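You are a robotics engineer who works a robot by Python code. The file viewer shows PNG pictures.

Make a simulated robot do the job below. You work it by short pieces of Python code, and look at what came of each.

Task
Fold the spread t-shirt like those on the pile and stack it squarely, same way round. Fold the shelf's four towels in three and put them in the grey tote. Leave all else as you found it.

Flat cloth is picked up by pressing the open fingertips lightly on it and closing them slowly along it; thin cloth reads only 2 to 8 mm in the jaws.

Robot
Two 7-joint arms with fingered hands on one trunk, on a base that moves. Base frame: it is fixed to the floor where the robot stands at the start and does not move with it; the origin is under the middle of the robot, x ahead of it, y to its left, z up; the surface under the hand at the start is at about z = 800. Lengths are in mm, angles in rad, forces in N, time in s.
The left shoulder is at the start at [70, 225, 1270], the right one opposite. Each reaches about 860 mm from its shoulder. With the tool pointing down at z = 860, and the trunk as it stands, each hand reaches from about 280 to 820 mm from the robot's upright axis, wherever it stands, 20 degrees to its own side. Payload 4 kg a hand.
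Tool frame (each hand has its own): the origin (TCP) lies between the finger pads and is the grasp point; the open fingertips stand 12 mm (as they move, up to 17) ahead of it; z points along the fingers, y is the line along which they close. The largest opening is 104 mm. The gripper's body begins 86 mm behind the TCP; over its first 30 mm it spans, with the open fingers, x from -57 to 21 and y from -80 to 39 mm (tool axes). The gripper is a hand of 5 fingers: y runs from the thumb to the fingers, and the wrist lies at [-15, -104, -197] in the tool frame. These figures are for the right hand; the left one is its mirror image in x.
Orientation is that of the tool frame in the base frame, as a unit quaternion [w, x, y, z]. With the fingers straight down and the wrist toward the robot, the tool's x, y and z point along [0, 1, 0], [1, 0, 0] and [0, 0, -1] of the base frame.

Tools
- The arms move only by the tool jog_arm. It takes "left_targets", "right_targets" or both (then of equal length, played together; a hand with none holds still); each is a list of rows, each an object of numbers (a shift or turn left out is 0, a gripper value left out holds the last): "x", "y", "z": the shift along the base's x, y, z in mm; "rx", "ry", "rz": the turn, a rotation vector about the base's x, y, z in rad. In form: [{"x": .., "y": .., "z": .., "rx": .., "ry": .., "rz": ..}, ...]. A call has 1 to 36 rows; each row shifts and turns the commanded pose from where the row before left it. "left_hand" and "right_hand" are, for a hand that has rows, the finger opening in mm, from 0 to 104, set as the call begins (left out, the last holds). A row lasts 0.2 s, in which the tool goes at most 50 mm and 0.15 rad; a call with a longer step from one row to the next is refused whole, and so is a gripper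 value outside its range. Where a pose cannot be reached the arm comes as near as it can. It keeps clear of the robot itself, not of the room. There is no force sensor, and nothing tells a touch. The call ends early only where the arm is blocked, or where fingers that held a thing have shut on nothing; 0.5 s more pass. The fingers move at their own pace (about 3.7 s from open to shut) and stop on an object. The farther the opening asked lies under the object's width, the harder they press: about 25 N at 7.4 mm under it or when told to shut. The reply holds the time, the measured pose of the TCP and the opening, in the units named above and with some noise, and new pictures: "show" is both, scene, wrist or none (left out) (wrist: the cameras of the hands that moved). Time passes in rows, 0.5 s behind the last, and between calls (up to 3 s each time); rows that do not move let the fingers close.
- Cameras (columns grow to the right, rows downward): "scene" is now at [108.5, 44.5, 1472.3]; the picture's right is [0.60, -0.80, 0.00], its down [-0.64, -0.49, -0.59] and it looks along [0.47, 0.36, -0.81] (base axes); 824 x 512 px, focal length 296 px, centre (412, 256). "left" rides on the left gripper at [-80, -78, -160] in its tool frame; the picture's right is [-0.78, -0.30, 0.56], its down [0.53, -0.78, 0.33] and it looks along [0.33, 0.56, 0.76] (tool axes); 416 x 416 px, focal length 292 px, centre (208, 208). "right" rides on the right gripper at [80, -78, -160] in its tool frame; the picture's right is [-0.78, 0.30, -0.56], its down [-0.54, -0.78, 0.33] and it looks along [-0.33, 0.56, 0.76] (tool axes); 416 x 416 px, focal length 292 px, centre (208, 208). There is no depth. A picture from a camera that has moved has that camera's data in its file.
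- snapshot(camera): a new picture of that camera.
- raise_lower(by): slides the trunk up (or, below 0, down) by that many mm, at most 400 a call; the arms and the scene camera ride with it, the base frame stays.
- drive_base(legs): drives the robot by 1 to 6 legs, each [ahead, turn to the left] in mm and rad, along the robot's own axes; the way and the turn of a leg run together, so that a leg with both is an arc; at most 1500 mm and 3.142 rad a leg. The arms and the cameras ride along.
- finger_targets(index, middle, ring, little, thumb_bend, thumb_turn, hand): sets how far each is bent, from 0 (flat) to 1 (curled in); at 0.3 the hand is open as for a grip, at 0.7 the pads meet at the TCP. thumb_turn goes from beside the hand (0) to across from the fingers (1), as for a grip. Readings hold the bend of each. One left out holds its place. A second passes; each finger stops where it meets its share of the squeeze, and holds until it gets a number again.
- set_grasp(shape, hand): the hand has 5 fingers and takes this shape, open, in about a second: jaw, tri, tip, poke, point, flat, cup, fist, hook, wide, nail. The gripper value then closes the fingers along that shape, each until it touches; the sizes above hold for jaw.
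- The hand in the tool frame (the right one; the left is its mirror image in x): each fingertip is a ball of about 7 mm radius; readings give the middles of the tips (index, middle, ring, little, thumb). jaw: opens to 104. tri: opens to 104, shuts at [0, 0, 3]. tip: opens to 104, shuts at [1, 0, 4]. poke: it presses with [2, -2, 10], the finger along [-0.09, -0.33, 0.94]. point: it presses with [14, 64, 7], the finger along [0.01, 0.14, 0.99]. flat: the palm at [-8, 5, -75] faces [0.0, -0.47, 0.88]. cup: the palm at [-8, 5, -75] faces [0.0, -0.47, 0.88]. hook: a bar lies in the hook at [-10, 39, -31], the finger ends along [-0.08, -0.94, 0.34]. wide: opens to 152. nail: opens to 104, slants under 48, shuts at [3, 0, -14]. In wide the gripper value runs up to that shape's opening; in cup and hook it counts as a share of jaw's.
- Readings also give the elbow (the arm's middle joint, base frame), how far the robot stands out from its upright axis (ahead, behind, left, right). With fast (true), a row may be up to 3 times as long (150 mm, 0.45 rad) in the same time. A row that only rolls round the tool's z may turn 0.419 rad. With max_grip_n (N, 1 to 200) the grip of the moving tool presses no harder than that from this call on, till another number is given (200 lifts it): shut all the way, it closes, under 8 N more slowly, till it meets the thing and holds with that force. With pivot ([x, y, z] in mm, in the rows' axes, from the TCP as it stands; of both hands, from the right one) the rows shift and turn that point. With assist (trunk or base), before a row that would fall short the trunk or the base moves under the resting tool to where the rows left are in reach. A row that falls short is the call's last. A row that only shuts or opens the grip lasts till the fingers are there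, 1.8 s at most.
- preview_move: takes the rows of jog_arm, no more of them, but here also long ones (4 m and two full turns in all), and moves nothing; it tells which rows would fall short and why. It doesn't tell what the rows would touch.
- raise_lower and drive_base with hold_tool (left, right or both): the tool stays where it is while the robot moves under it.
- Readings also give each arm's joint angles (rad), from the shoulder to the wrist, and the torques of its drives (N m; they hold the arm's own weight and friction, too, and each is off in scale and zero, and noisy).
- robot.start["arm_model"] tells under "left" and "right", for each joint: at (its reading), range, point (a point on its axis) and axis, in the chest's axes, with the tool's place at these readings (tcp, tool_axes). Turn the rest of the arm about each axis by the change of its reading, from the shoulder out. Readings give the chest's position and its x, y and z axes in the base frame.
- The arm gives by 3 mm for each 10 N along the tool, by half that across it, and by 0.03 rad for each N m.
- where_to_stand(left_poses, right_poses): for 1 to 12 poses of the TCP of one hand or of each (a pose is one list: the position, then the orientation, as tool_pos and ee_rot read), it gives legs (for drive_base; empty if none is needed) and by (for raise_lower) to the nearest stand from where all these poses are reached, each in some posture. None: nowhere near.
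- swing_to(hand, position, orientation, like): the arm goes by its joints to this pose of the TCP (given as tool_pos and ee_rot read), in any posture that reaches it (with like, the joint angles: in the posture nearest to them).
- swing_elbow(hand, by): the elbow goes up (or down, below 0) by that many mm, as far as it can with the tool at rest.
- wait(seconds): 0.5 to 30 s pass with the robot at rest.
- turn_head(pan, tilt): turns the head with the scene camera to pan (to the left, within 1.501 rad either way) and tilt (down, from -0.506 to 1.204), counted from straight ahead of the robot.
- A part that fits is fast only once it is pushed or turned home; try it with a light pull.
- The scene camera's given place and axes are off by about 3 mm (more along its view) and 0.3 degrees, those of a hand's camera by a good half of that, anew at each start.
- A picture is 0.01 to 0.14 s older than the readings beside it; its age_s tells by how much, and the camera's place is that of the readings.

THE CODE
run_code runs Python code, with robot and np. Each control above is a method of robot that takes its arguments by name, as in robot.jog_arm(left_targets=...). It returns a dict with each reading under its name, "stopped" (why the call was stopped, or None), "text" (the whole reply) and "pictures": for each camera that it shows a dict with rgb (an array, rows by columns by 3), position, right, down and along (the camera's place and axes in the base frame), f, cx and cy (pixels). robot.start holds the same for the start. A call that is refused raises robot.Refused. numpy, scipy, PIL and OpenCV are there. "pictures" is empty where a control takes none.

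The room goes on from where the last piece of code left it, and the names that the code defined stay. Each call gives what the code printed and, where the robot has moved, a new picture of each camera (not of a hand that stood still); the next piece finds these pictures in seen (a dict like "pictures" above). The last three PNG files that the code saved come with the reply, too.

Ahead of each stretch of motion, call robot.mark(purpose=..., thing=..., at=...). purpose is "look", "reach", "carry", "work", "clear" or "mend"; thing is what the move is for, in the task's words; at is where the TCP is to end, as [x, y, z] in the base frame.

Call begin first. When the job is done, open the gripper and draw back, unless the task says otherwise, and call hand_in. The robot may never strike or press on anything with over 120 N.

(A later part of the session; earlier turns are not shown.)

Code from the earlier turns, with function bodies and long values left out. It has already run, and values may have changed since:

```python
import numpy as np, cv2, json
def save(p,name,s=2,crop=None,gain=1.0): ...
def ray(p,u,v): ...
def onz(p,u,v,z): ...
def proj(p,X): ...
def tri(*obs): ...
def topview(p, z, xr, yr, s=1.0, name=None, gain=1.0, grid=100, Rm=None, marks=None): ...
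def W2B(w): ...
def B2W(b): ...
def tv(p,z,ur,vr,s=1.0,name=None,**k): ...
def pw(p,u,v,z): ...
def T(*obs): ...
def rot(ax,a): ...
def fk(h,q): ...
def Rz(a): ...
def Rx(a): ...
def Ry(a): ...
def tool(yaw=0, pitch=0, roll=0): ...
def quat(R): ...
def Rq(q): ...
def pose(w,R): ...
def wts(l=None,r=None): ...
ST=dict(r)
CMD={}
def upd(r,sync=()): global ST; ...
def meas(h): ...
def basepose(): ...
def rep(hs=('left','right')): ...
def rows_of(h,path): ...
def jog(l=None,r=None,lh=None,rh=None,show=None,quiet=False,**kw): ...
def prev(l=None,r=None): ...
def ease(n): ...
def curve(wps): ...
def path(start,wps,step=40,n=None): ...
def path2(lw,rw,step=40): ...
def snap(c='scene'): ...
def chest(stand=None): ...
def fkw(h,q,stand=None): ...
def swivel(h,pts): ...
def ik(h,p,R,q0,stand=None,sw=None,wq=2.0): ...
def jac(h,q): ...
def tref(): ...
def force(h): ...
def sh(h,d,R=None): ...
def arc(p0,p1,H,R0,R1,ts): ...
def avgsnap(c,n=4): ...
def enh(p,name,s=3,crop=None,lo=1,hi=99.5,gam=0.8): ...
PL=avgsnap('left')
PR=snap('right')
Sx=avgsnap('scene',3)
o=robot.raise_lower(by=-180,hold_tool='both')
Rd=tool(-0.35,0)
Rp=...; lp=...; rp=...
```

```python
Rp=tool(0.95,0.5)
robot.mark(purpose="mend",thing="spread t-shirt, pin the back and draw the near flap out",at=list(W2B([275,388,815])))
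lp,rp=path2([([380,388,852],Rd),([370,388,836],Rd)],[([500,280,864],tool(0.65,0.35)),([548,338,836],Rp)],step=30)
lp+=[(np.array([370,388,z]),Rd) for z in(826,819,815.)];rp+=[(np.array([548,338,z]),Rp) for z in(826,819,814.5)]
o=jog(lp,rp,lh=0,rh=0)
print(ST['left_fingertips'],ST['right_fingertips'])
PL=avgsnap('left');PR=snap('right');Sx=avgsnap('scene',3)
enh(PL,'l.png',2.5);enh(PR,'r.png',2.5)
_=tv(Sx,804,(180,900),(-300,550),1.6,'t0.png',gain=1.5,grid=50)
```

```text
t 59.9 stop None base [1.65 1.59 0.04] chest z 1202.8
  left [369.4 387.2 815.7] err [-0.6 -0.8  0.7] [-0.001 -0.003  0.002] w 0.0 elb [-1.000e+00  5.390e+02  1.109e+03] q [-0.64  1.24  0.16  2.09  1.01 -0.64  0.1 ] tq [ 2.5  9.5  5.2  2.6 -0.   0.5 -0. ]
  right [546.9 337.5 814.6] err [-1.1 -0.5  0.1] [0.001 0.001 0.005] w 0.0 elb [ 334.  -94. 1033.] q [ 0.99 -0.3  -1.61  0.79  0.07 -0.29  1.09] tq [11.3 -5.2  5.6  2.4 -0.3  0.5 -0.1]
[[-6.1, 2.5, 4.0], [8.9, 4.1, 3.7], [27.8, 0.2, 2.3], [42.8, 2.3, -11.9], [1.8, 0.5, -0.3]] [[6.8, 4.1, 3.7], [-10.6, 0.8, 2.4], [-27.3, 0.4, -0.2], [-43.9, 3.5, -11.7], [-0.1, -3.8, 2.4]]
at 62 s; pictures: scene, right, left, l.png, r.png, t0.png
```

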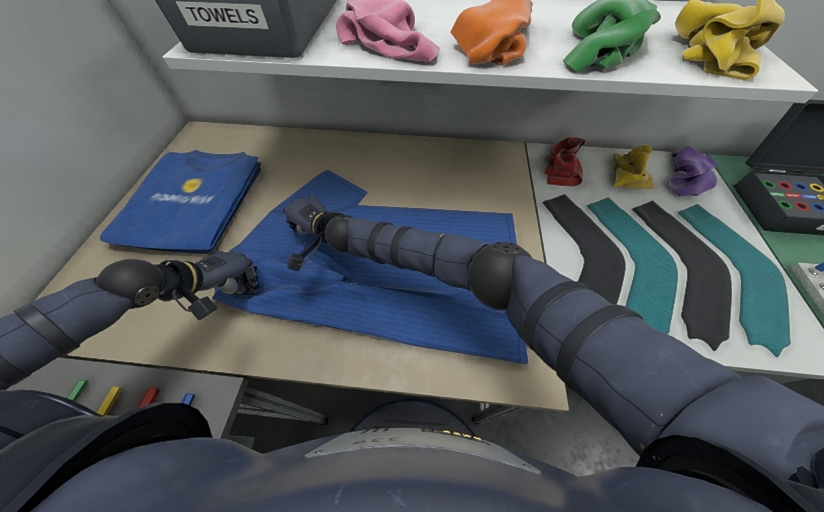

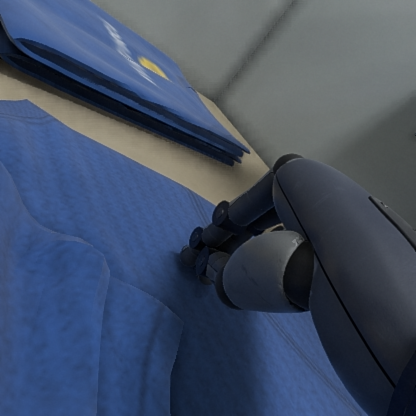

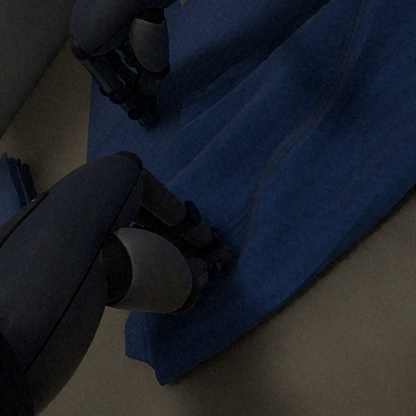

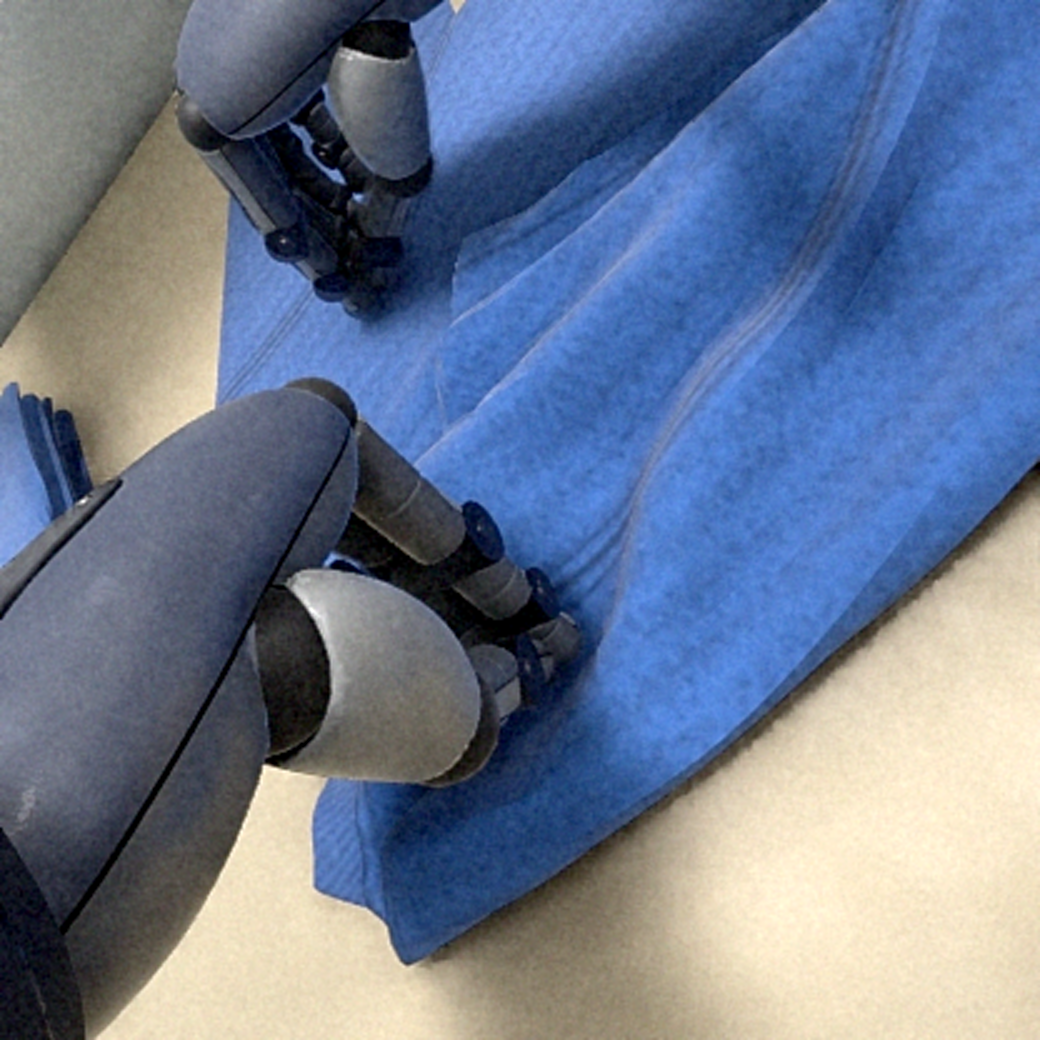

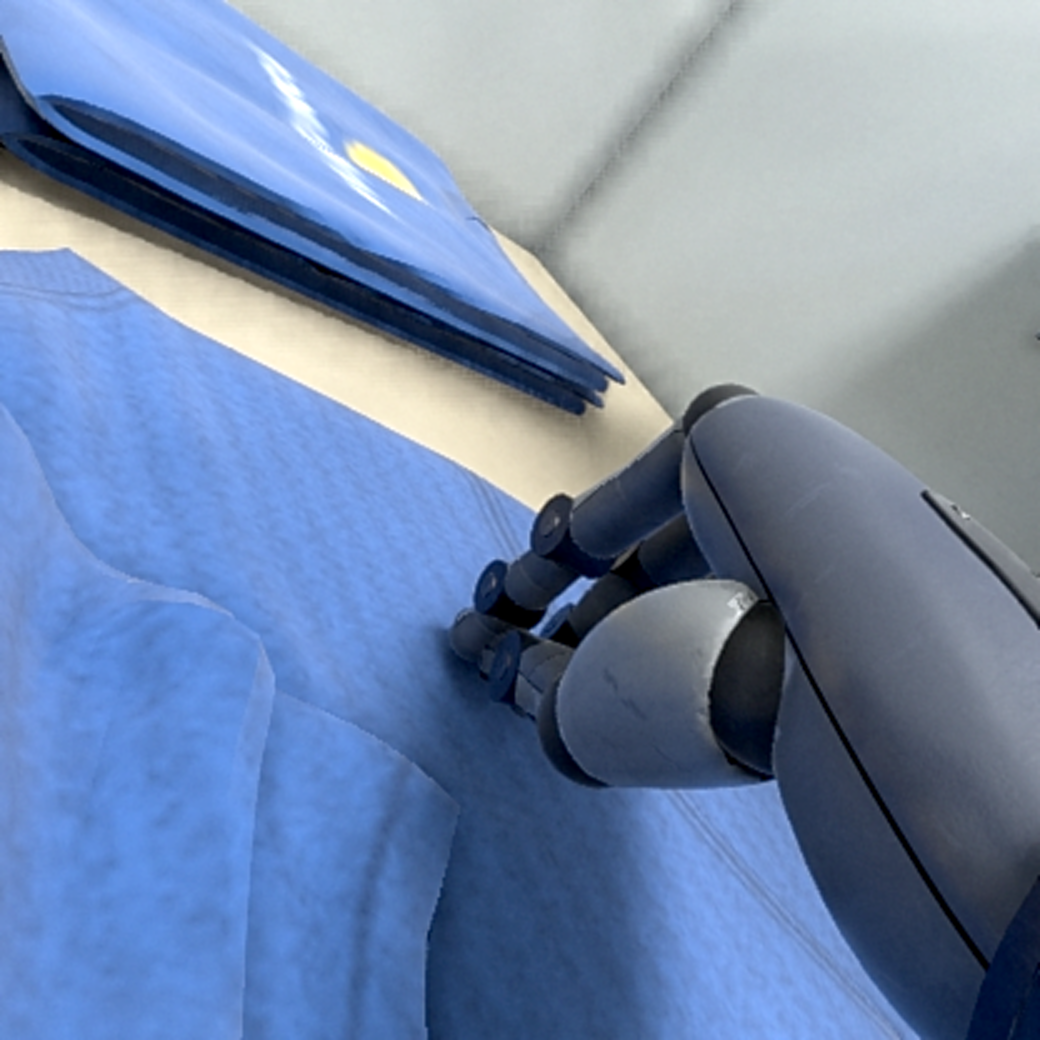

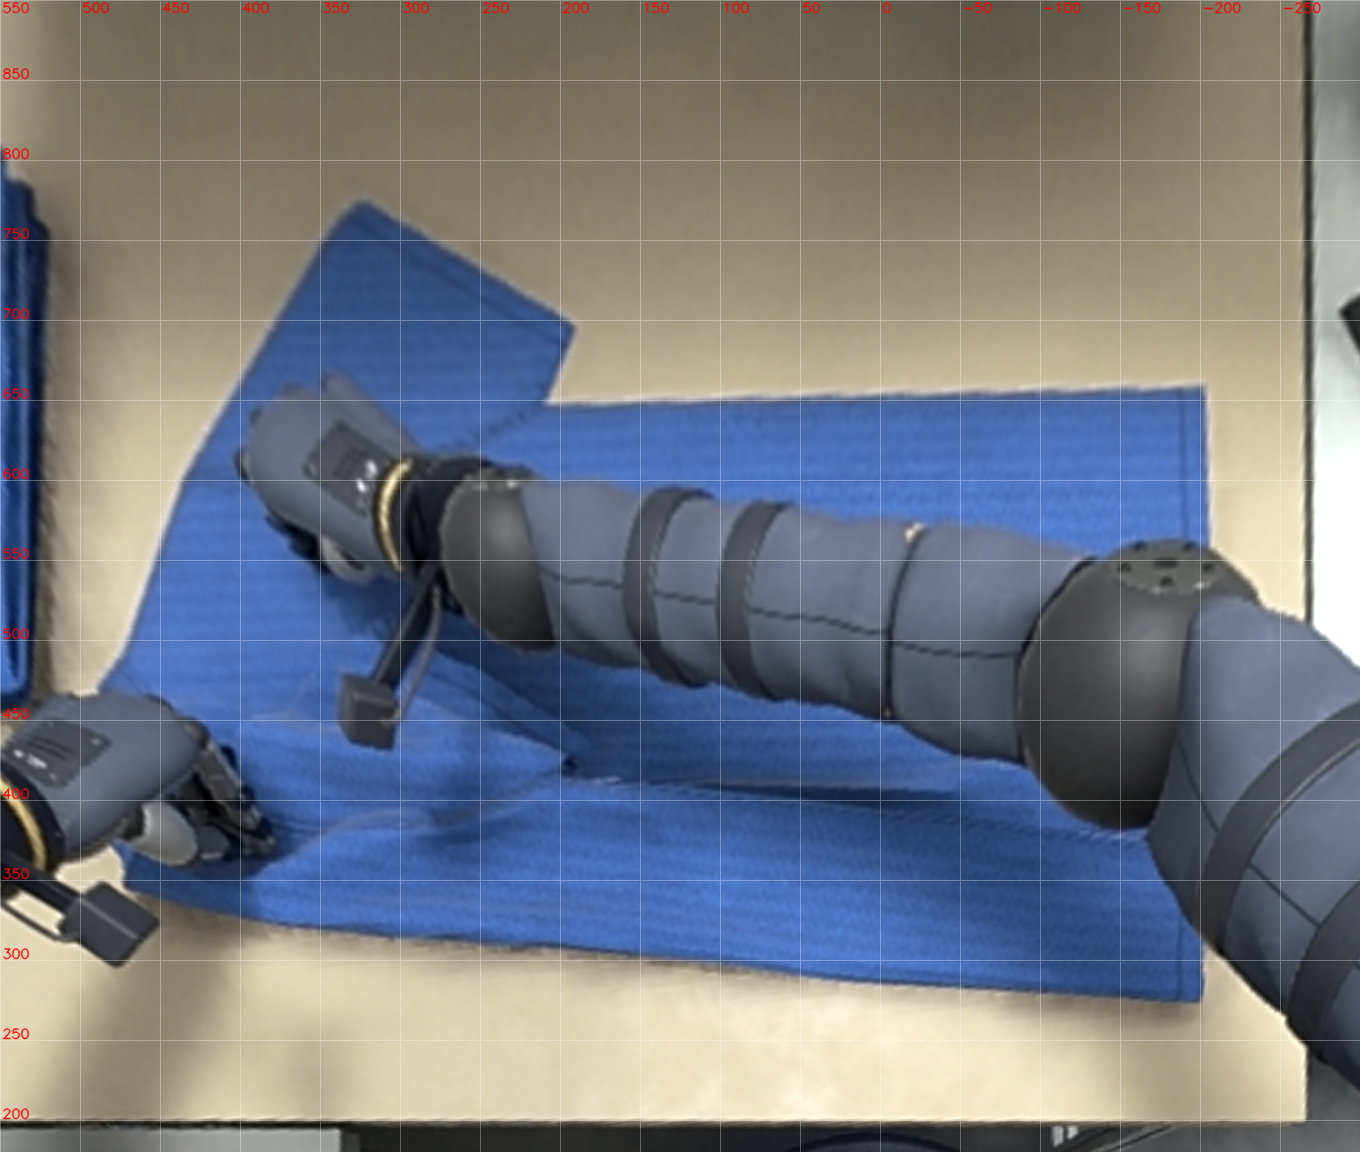

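```python
rp=[sh('right',[0,0,-3.5])]
lp=[sh('left',[0,0,-0.5])]+path(sh('left',[0,0,-0.5]),[sh('left',[-60,0,-0.5])],n=7)
o=jog(lp,rp)
PL=avgsnap('left');Sx=avgsnap('scene',3)
enh(PL,'l.png',2.5)
_=tv(Sx,804,(180,900),(-300,550),1.6,'t0.png',gain=1.5,grid=50)
```

```text
t 65.6 stop None base [1.65 1.59 0.04] chest z 1202.9
  left [309.6 386.6 815.6] err [-0.4 -1.4  1.1] [-0.001 -0.003  0.002] w 0.0 elb [ -76.  507. 1089.] q [-0.93  1.02  0.45  2.21  1.03 -0.71 -0.09] tq [-0.2  6.5  3.6  3.5 -0.   0.1 -0.1]
  right [546.8 337.7 812.2] err [-1.2 -0.3  1.2] [-0.    -0.     0.004] w 0.0 elb [ 332.  -93. 1031.] q [ 0.98 -0.3  -1.61  0.78  0.06 -0.28  1.09] tq [10.7 -4.6  4.9  1.9 -0.3  0.3 -0.1]
at 67 s; pictures: scene, left, l.png, t0.png
```

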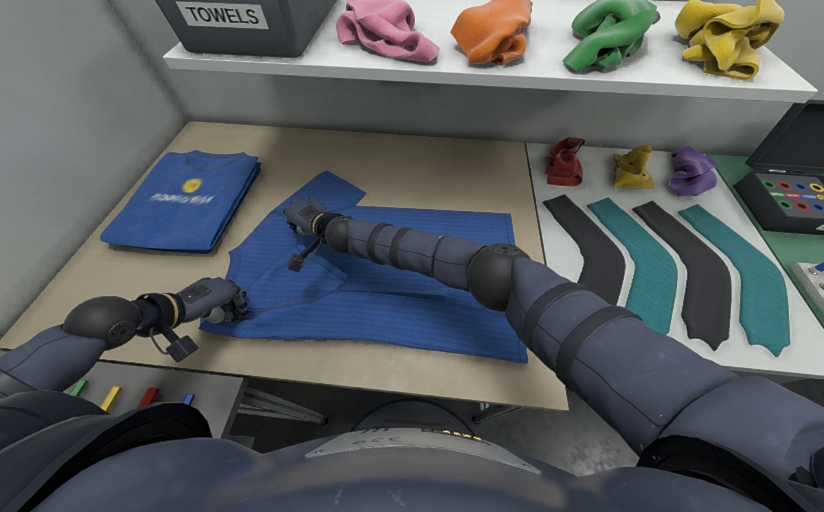

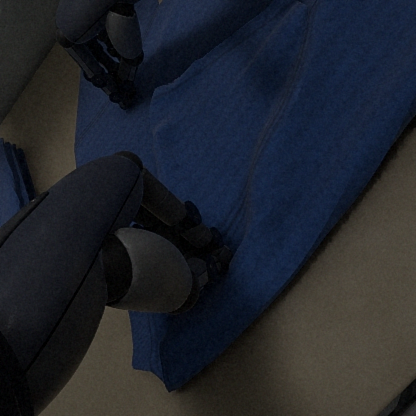

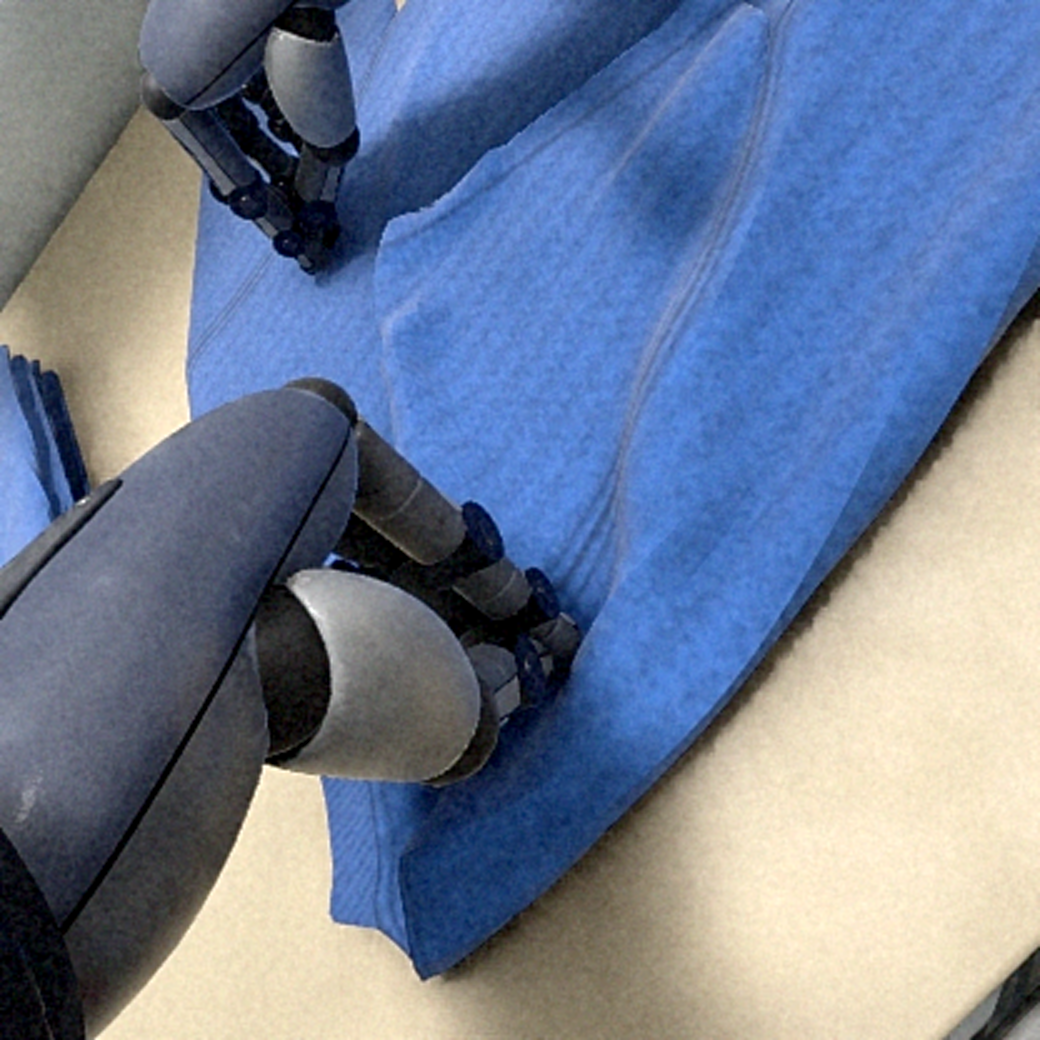

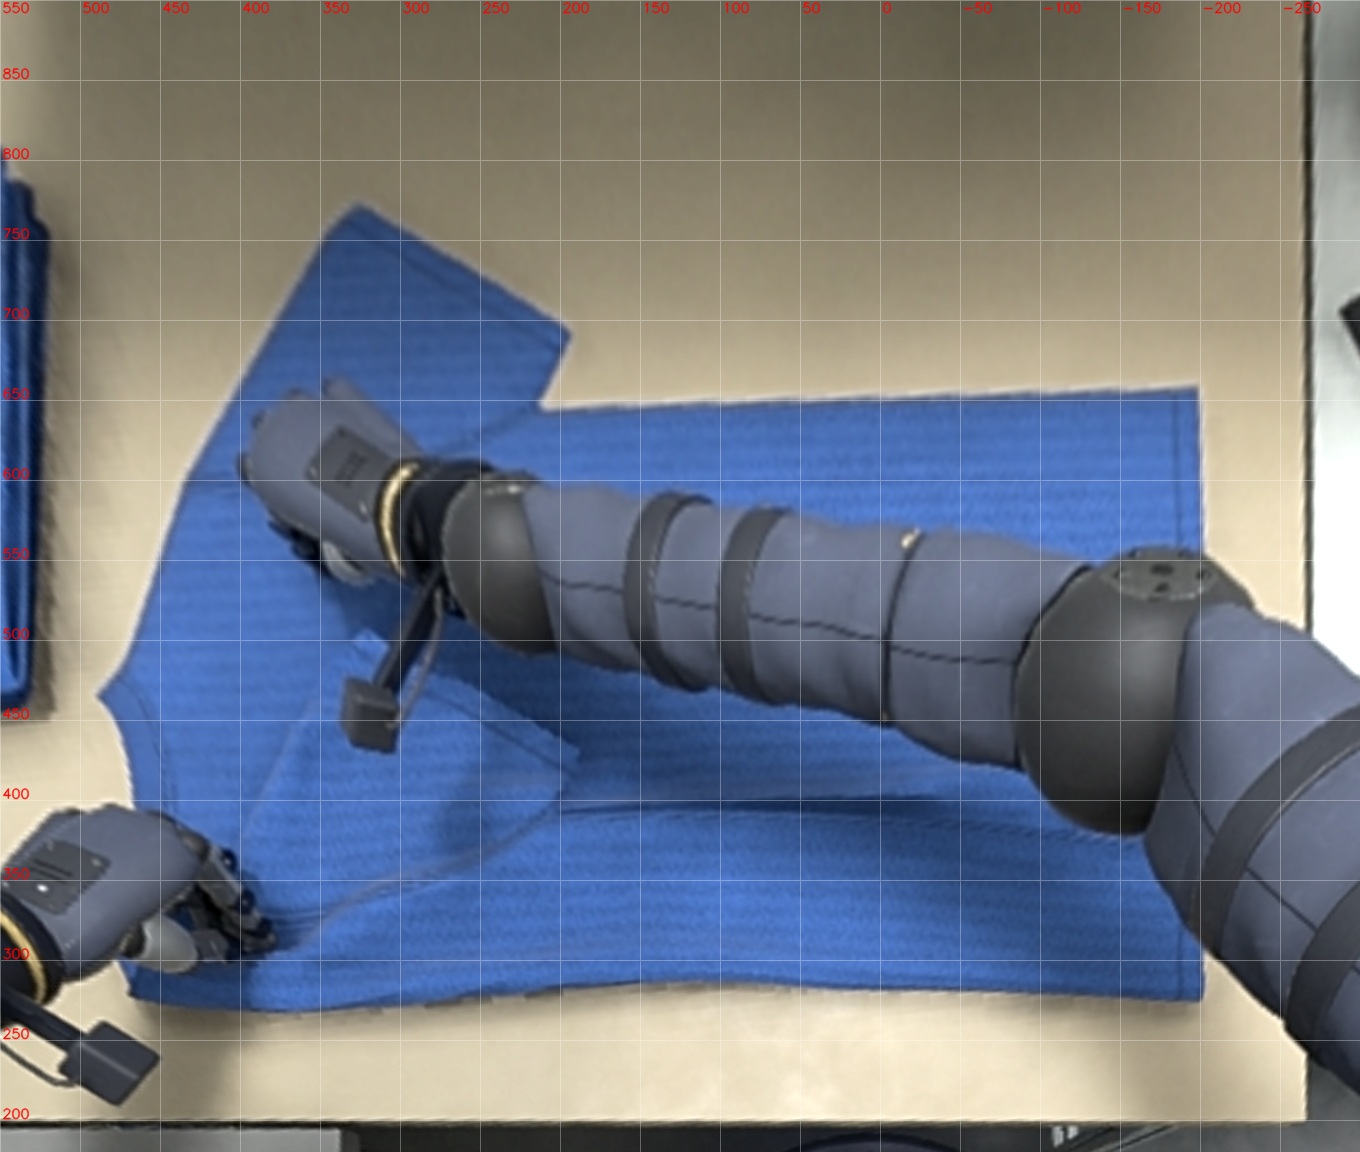

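```python
lp=path('left',[sh('left',[-34,0,0],tool(-0.25))],n=5)
lp+=[(lp[-1][0]+[0,0,6],lp[-1][1]),(lp[-1][0]+[6,-6,28],lp[-1][1])]
prev(lp)
o=jog(lp)
PL=avgsnap('left');Sx=avgsnap('scene',3)
enh(PL,'l.png',2.5)
_=tv(Sx,804,(180,900),(-300,550),1.6,'t0.png',gain=1.5,grid=50)
```

```text
every row is in reach
left fingertips at the last pose, as now bent (base frame): [[114.0, 455.0, 838.0], [114.0, 473.0, 839.0], [106.0, 487.0, 841.0], [107.0, 503.0, 854.0], [112.0, 464.0, 842.0]]
t 71.3 stop None base [1.65 1.59 0.04] chest z 1202.4
  left [281.1 380.6 842. ] err [-0.9 -1.4 -0.5] [-0.002 -0.001 -0.006] w 0.0 elb [-125.  453. 1045.] q [-0.91  0.75  0.59  2.36  0.99 -0.95 -0.13] tq [-1.   6.6  4.2  4.6 -0.   0.7  0. ]
at 73 s; pictures: scene, left, l.png, t0.png
```

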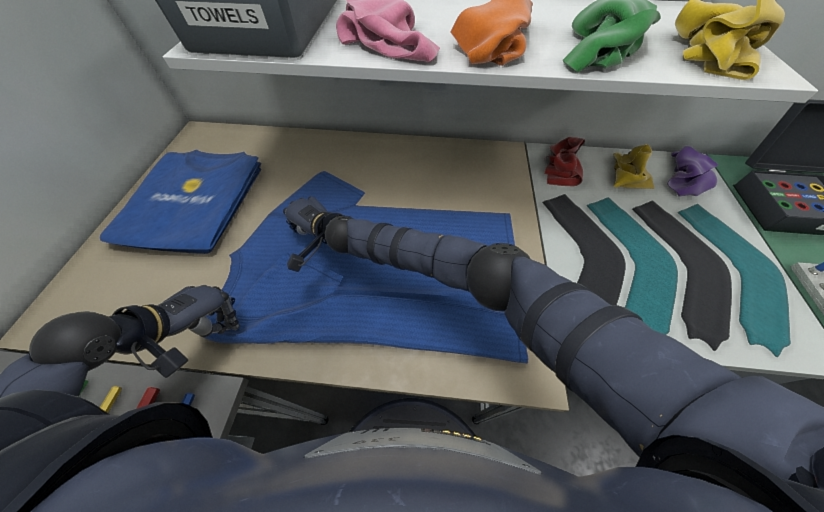

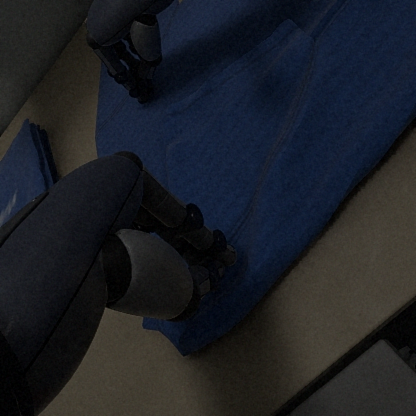

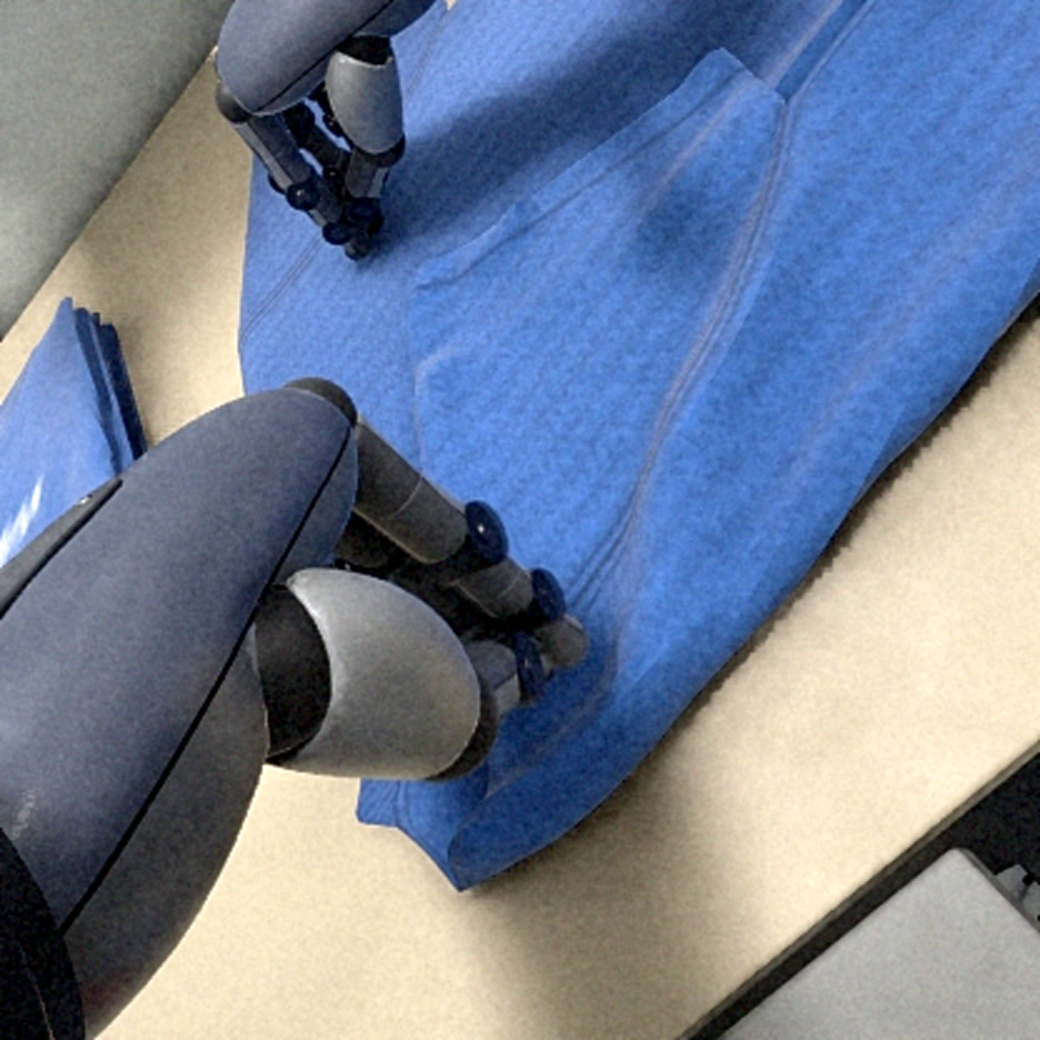

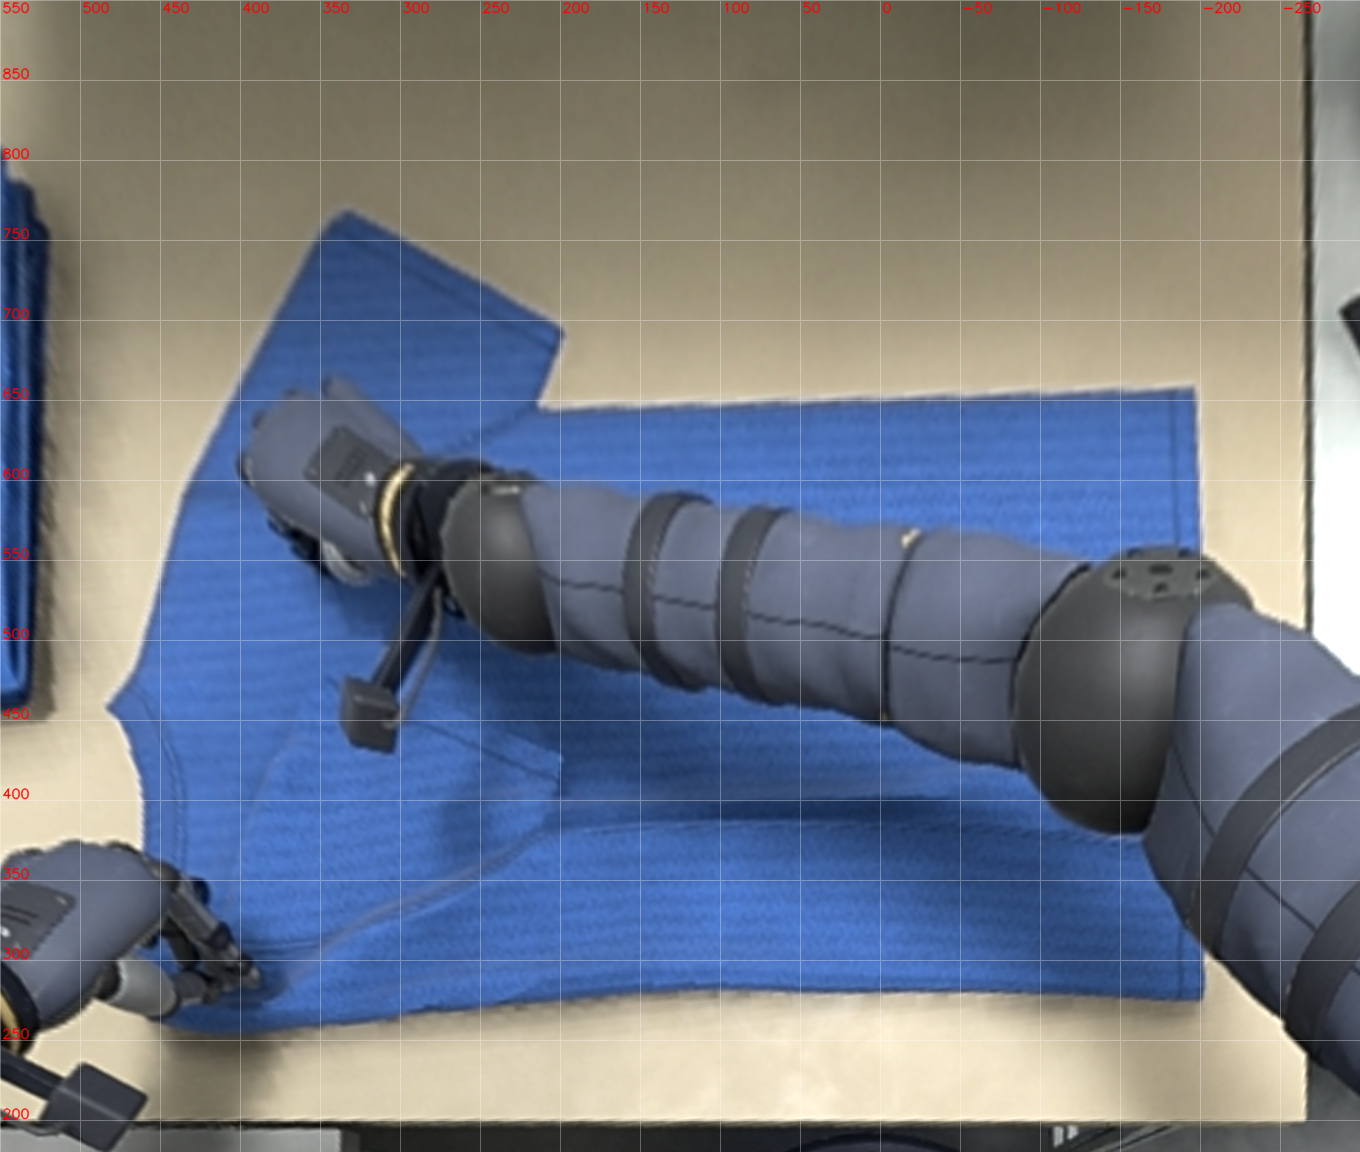

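```python
Rr_=tool(0.4,0)
rp=path('right',[([545,332,850],Rp),([400,180,862],tool(0.55,0.2)),([328,112,836],Rr_)],step=42)
rp+=[(np.array([328,110,z]),Rr_) for z in(824,817,814.)]
rp+=path(rp[-1],[([304,110,814],Rr_)],n=4)
rp+=[(np.array([304,110,820.]),Rr_),(np.array([312,100,845.]),Rr_)]
n=len(rp)
lp=[CMD['left']]*5+path('left',[([400,400,885],tool(-0.15)),([640,360,870],tool(0,0.1))],n=n-5)
prev(lp,rp)
o=jog(lp,rp,lh=32)
PL=avgsnap('left');Sx=avgsnap('scene',3)
enh(PL,'l.png',2.5)
_=tv(Sx,804,(180,900),(-300,550),1.6,'t0.png',gain=1.5,grid=50)
_=tv(PL,803,(560,820),(150,480),3,'t1.png',gain=3.5,grid=20)
```

```text
every row is in reach
left fingertips at the last pose, as now bent (base frame): [[456.0, 573.0, 866.0], [449.0, 592.0, 866.0], [442.0, 605.0, 869.0], [437.0, 621.0, 882.0], [446.0, 580.0, 870.0]]
right fingertips at the last pose, as now bent (base frame): [[245.0, 221.0, 841.0], [253.0, 205.0, 842.0], [268.0, 194.0, 845.0], [281.0, 185.0, 857.0], [252.0, 218.0, 846.0]]
t 79.6 stop None base [1.65 1.59 0.04] chest z 1202.5
  left [639.3 359.1 869.6] err [-0.7 -0.9 -0.4] [ 0.002  0.    -0.001] w 31.8 elb [216. 425. 989.] q [ 0.59  0.64 -0.4   1.48  0.6  -1.1   0.23] tq [13.   6.7  5.3  5.4 -0.3  0.8  0. ]
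  right [311.5  99.2 844.9] err [-0.5 -0.8 -0.1] [-0.001  0.001 -0.001] w 0.0 elb [ 325. -241.  980.] q [ 0.83  0.16 -1.62  2.14  0.2  -1.76  1.42] tq [ 8.3 -2.5  5.9  3.5 -0.5  0.1 -0.1]
at 81 s; pictures: scene, right, left, l.png, t0.png, t1.png
```

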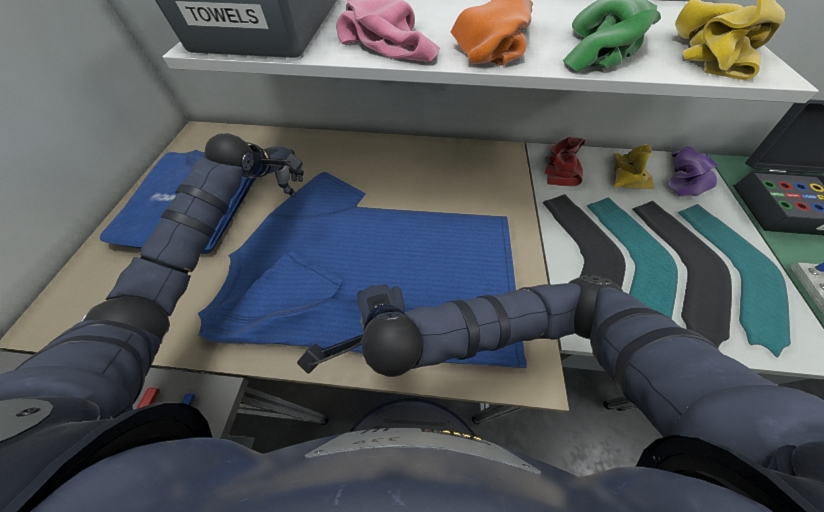

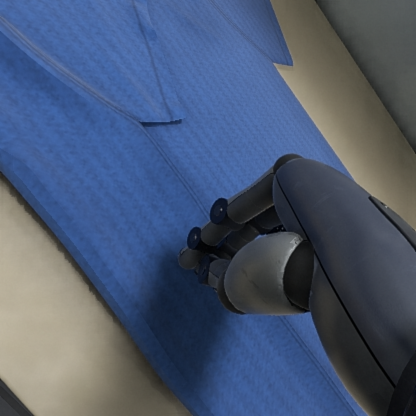

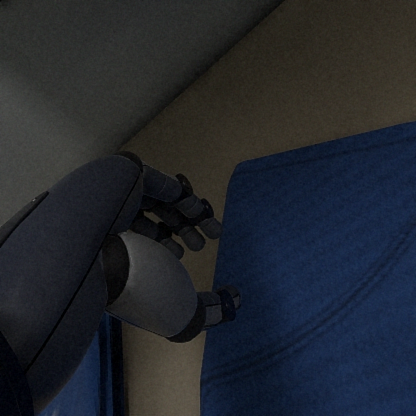

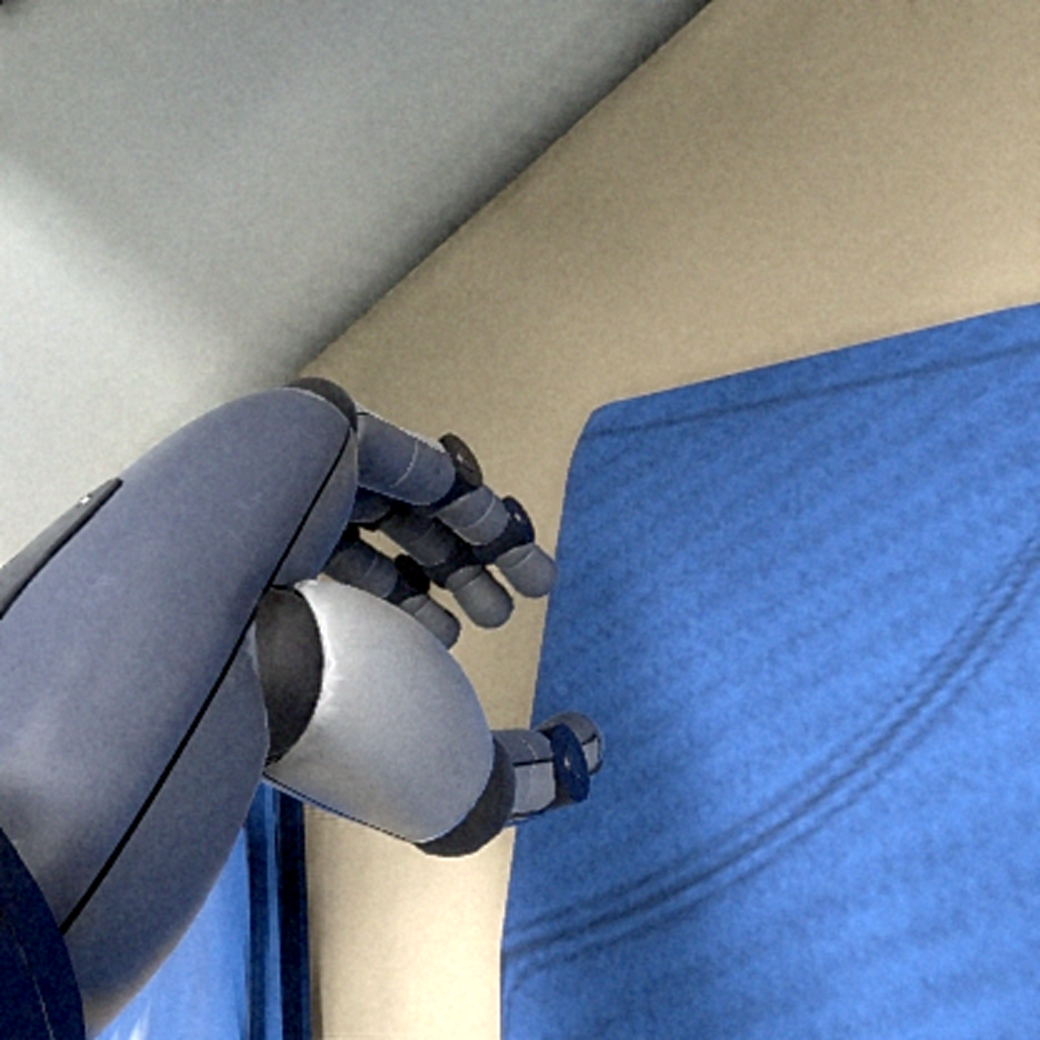

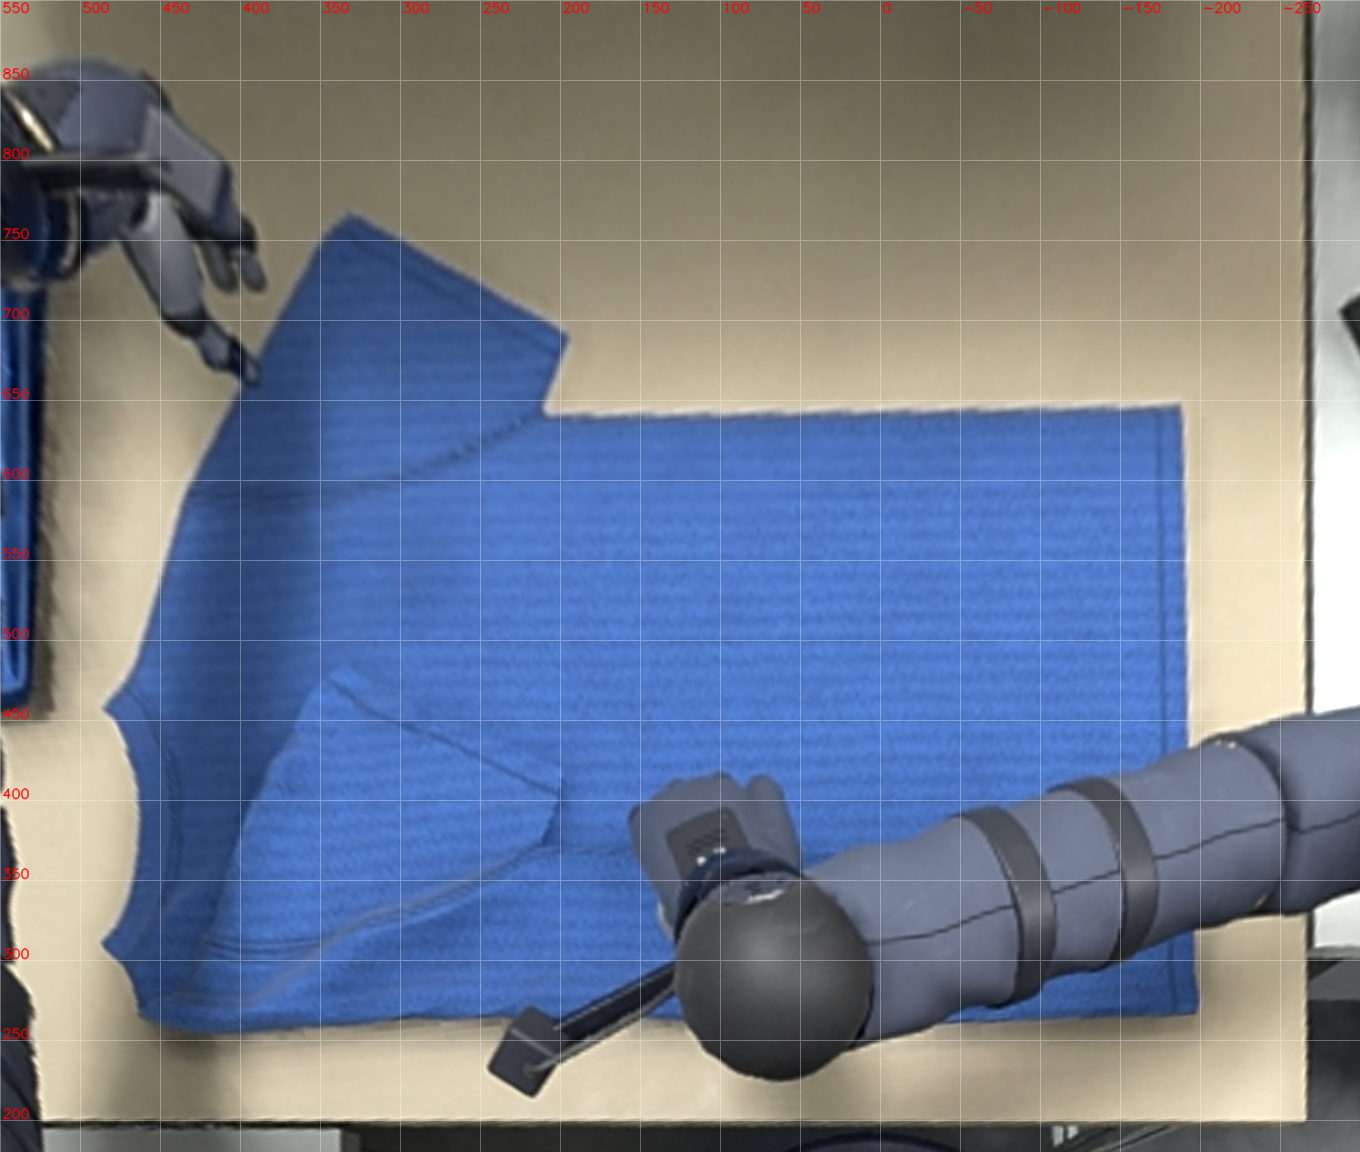

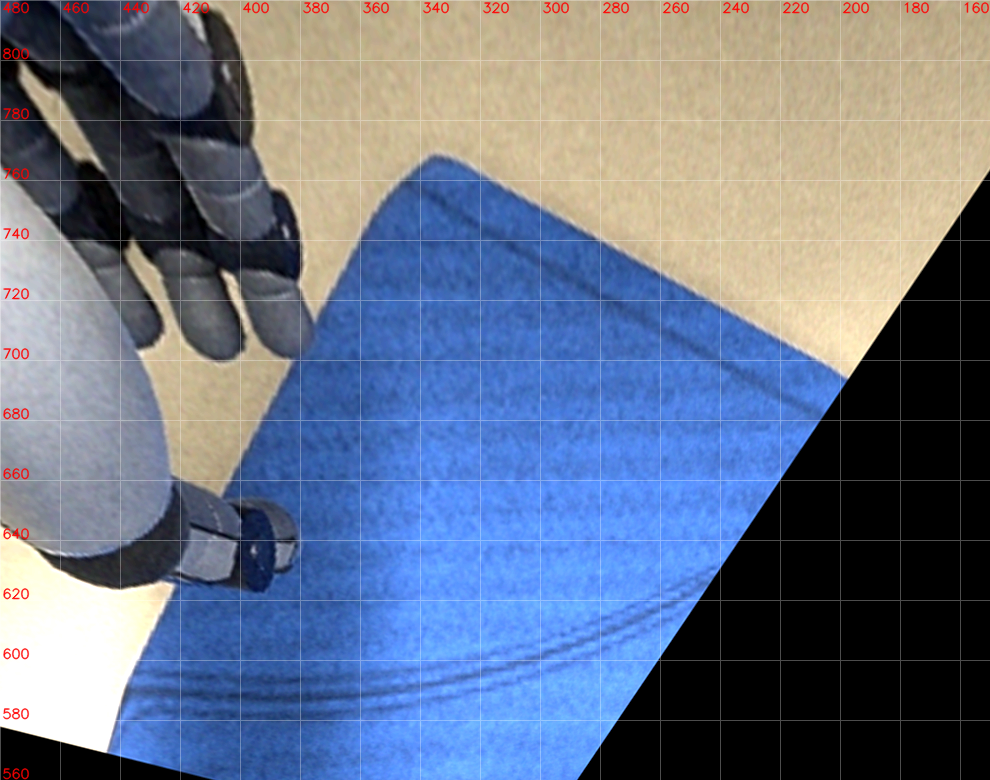

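```python
robot.mark(purpose="reach",thing="spread t-shirt, far sleeve tip and hem corner",at=list(W2B([734,337,811])))
lp,rp=path2([([720,340,850],tool(0,0.03)),([734,337,824],tool(0))],[([560,-130,865],tool(0.1)),([619,-170,824],tool(0))],step=44)
for z in(816,811.): lp+=[(np.array([734,337,z]),tool(0))];rp+=[(np.array([619,-170,z]),tool(0))]
prev(lp,rp)
o=jog(lp,rp,rh=32)
print(ST['left_fingertips'],ST['right_fingertips'])
PL=snap('left');PR=snap('right')
enh(PL,'l.png',2);enh(PR,'r.png',2)
```

```text
every row is in reach
left fingertips at the last pose, as now bent (base frame): [[569.0, 598.0, 807.0], [562.0, 614.0, 807.0], [556.0, 628.0, 810.0], [553.0, 643.0, 823.0], [523.0, 585.0, 808.0]]
right fingertips at the last pose, as now bent (base frame): [[634.0, 92.0, 808.0], [647.0, 75.0, 805.0], [650.0, 60.0, 811.0], [657.0, 47.0, 823.0], [639.0, 81.0, 811.0]]
t 84.3 stop None base [1.65 1.59 0.04] chest z 1202.3
  left [734.  335.4 813.5] err [-0.  -1.6  2.5] [-0.001 -0.003 -0.005] w 32.0 elb [ 320.  339. 1032.] q [ 0.94  0.34 -0.5   0.71  0.6  -0.9  -0.  ] tq [15.8  2.   1.9  4.8 -0.   0.4  0. ]
  right [ 619.3 -170.3  813.1] err [ 0.3 -0.3  2.1] [ 0.002 -0.003  0.002] w 33.3 elb [ 309. -413. 1059.] q [ 0.97  0.72 -1.31  1.59  0.56 -1.07  1.08] tq [10.6  1.9  6.4  2.2 -0.2  0.3 -0. ]
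[[-6.0, 22.9, 4.2], [10.4, 22.7, 4.4], [27.5, 22.9, 1.1], [42.0, 26.4, -11.9], [0.3, -24.4, 3.3]] [[5.8, 24.1, 3.9], [-10.9, 23.1, 3.6], [-27.8, 22.9, -0.3], [-43.1, 25.4, -11.6], [-1.5, -23.7, 3.6]]
at 84 s; pictures: scene, right, left, l.png, r.png
```

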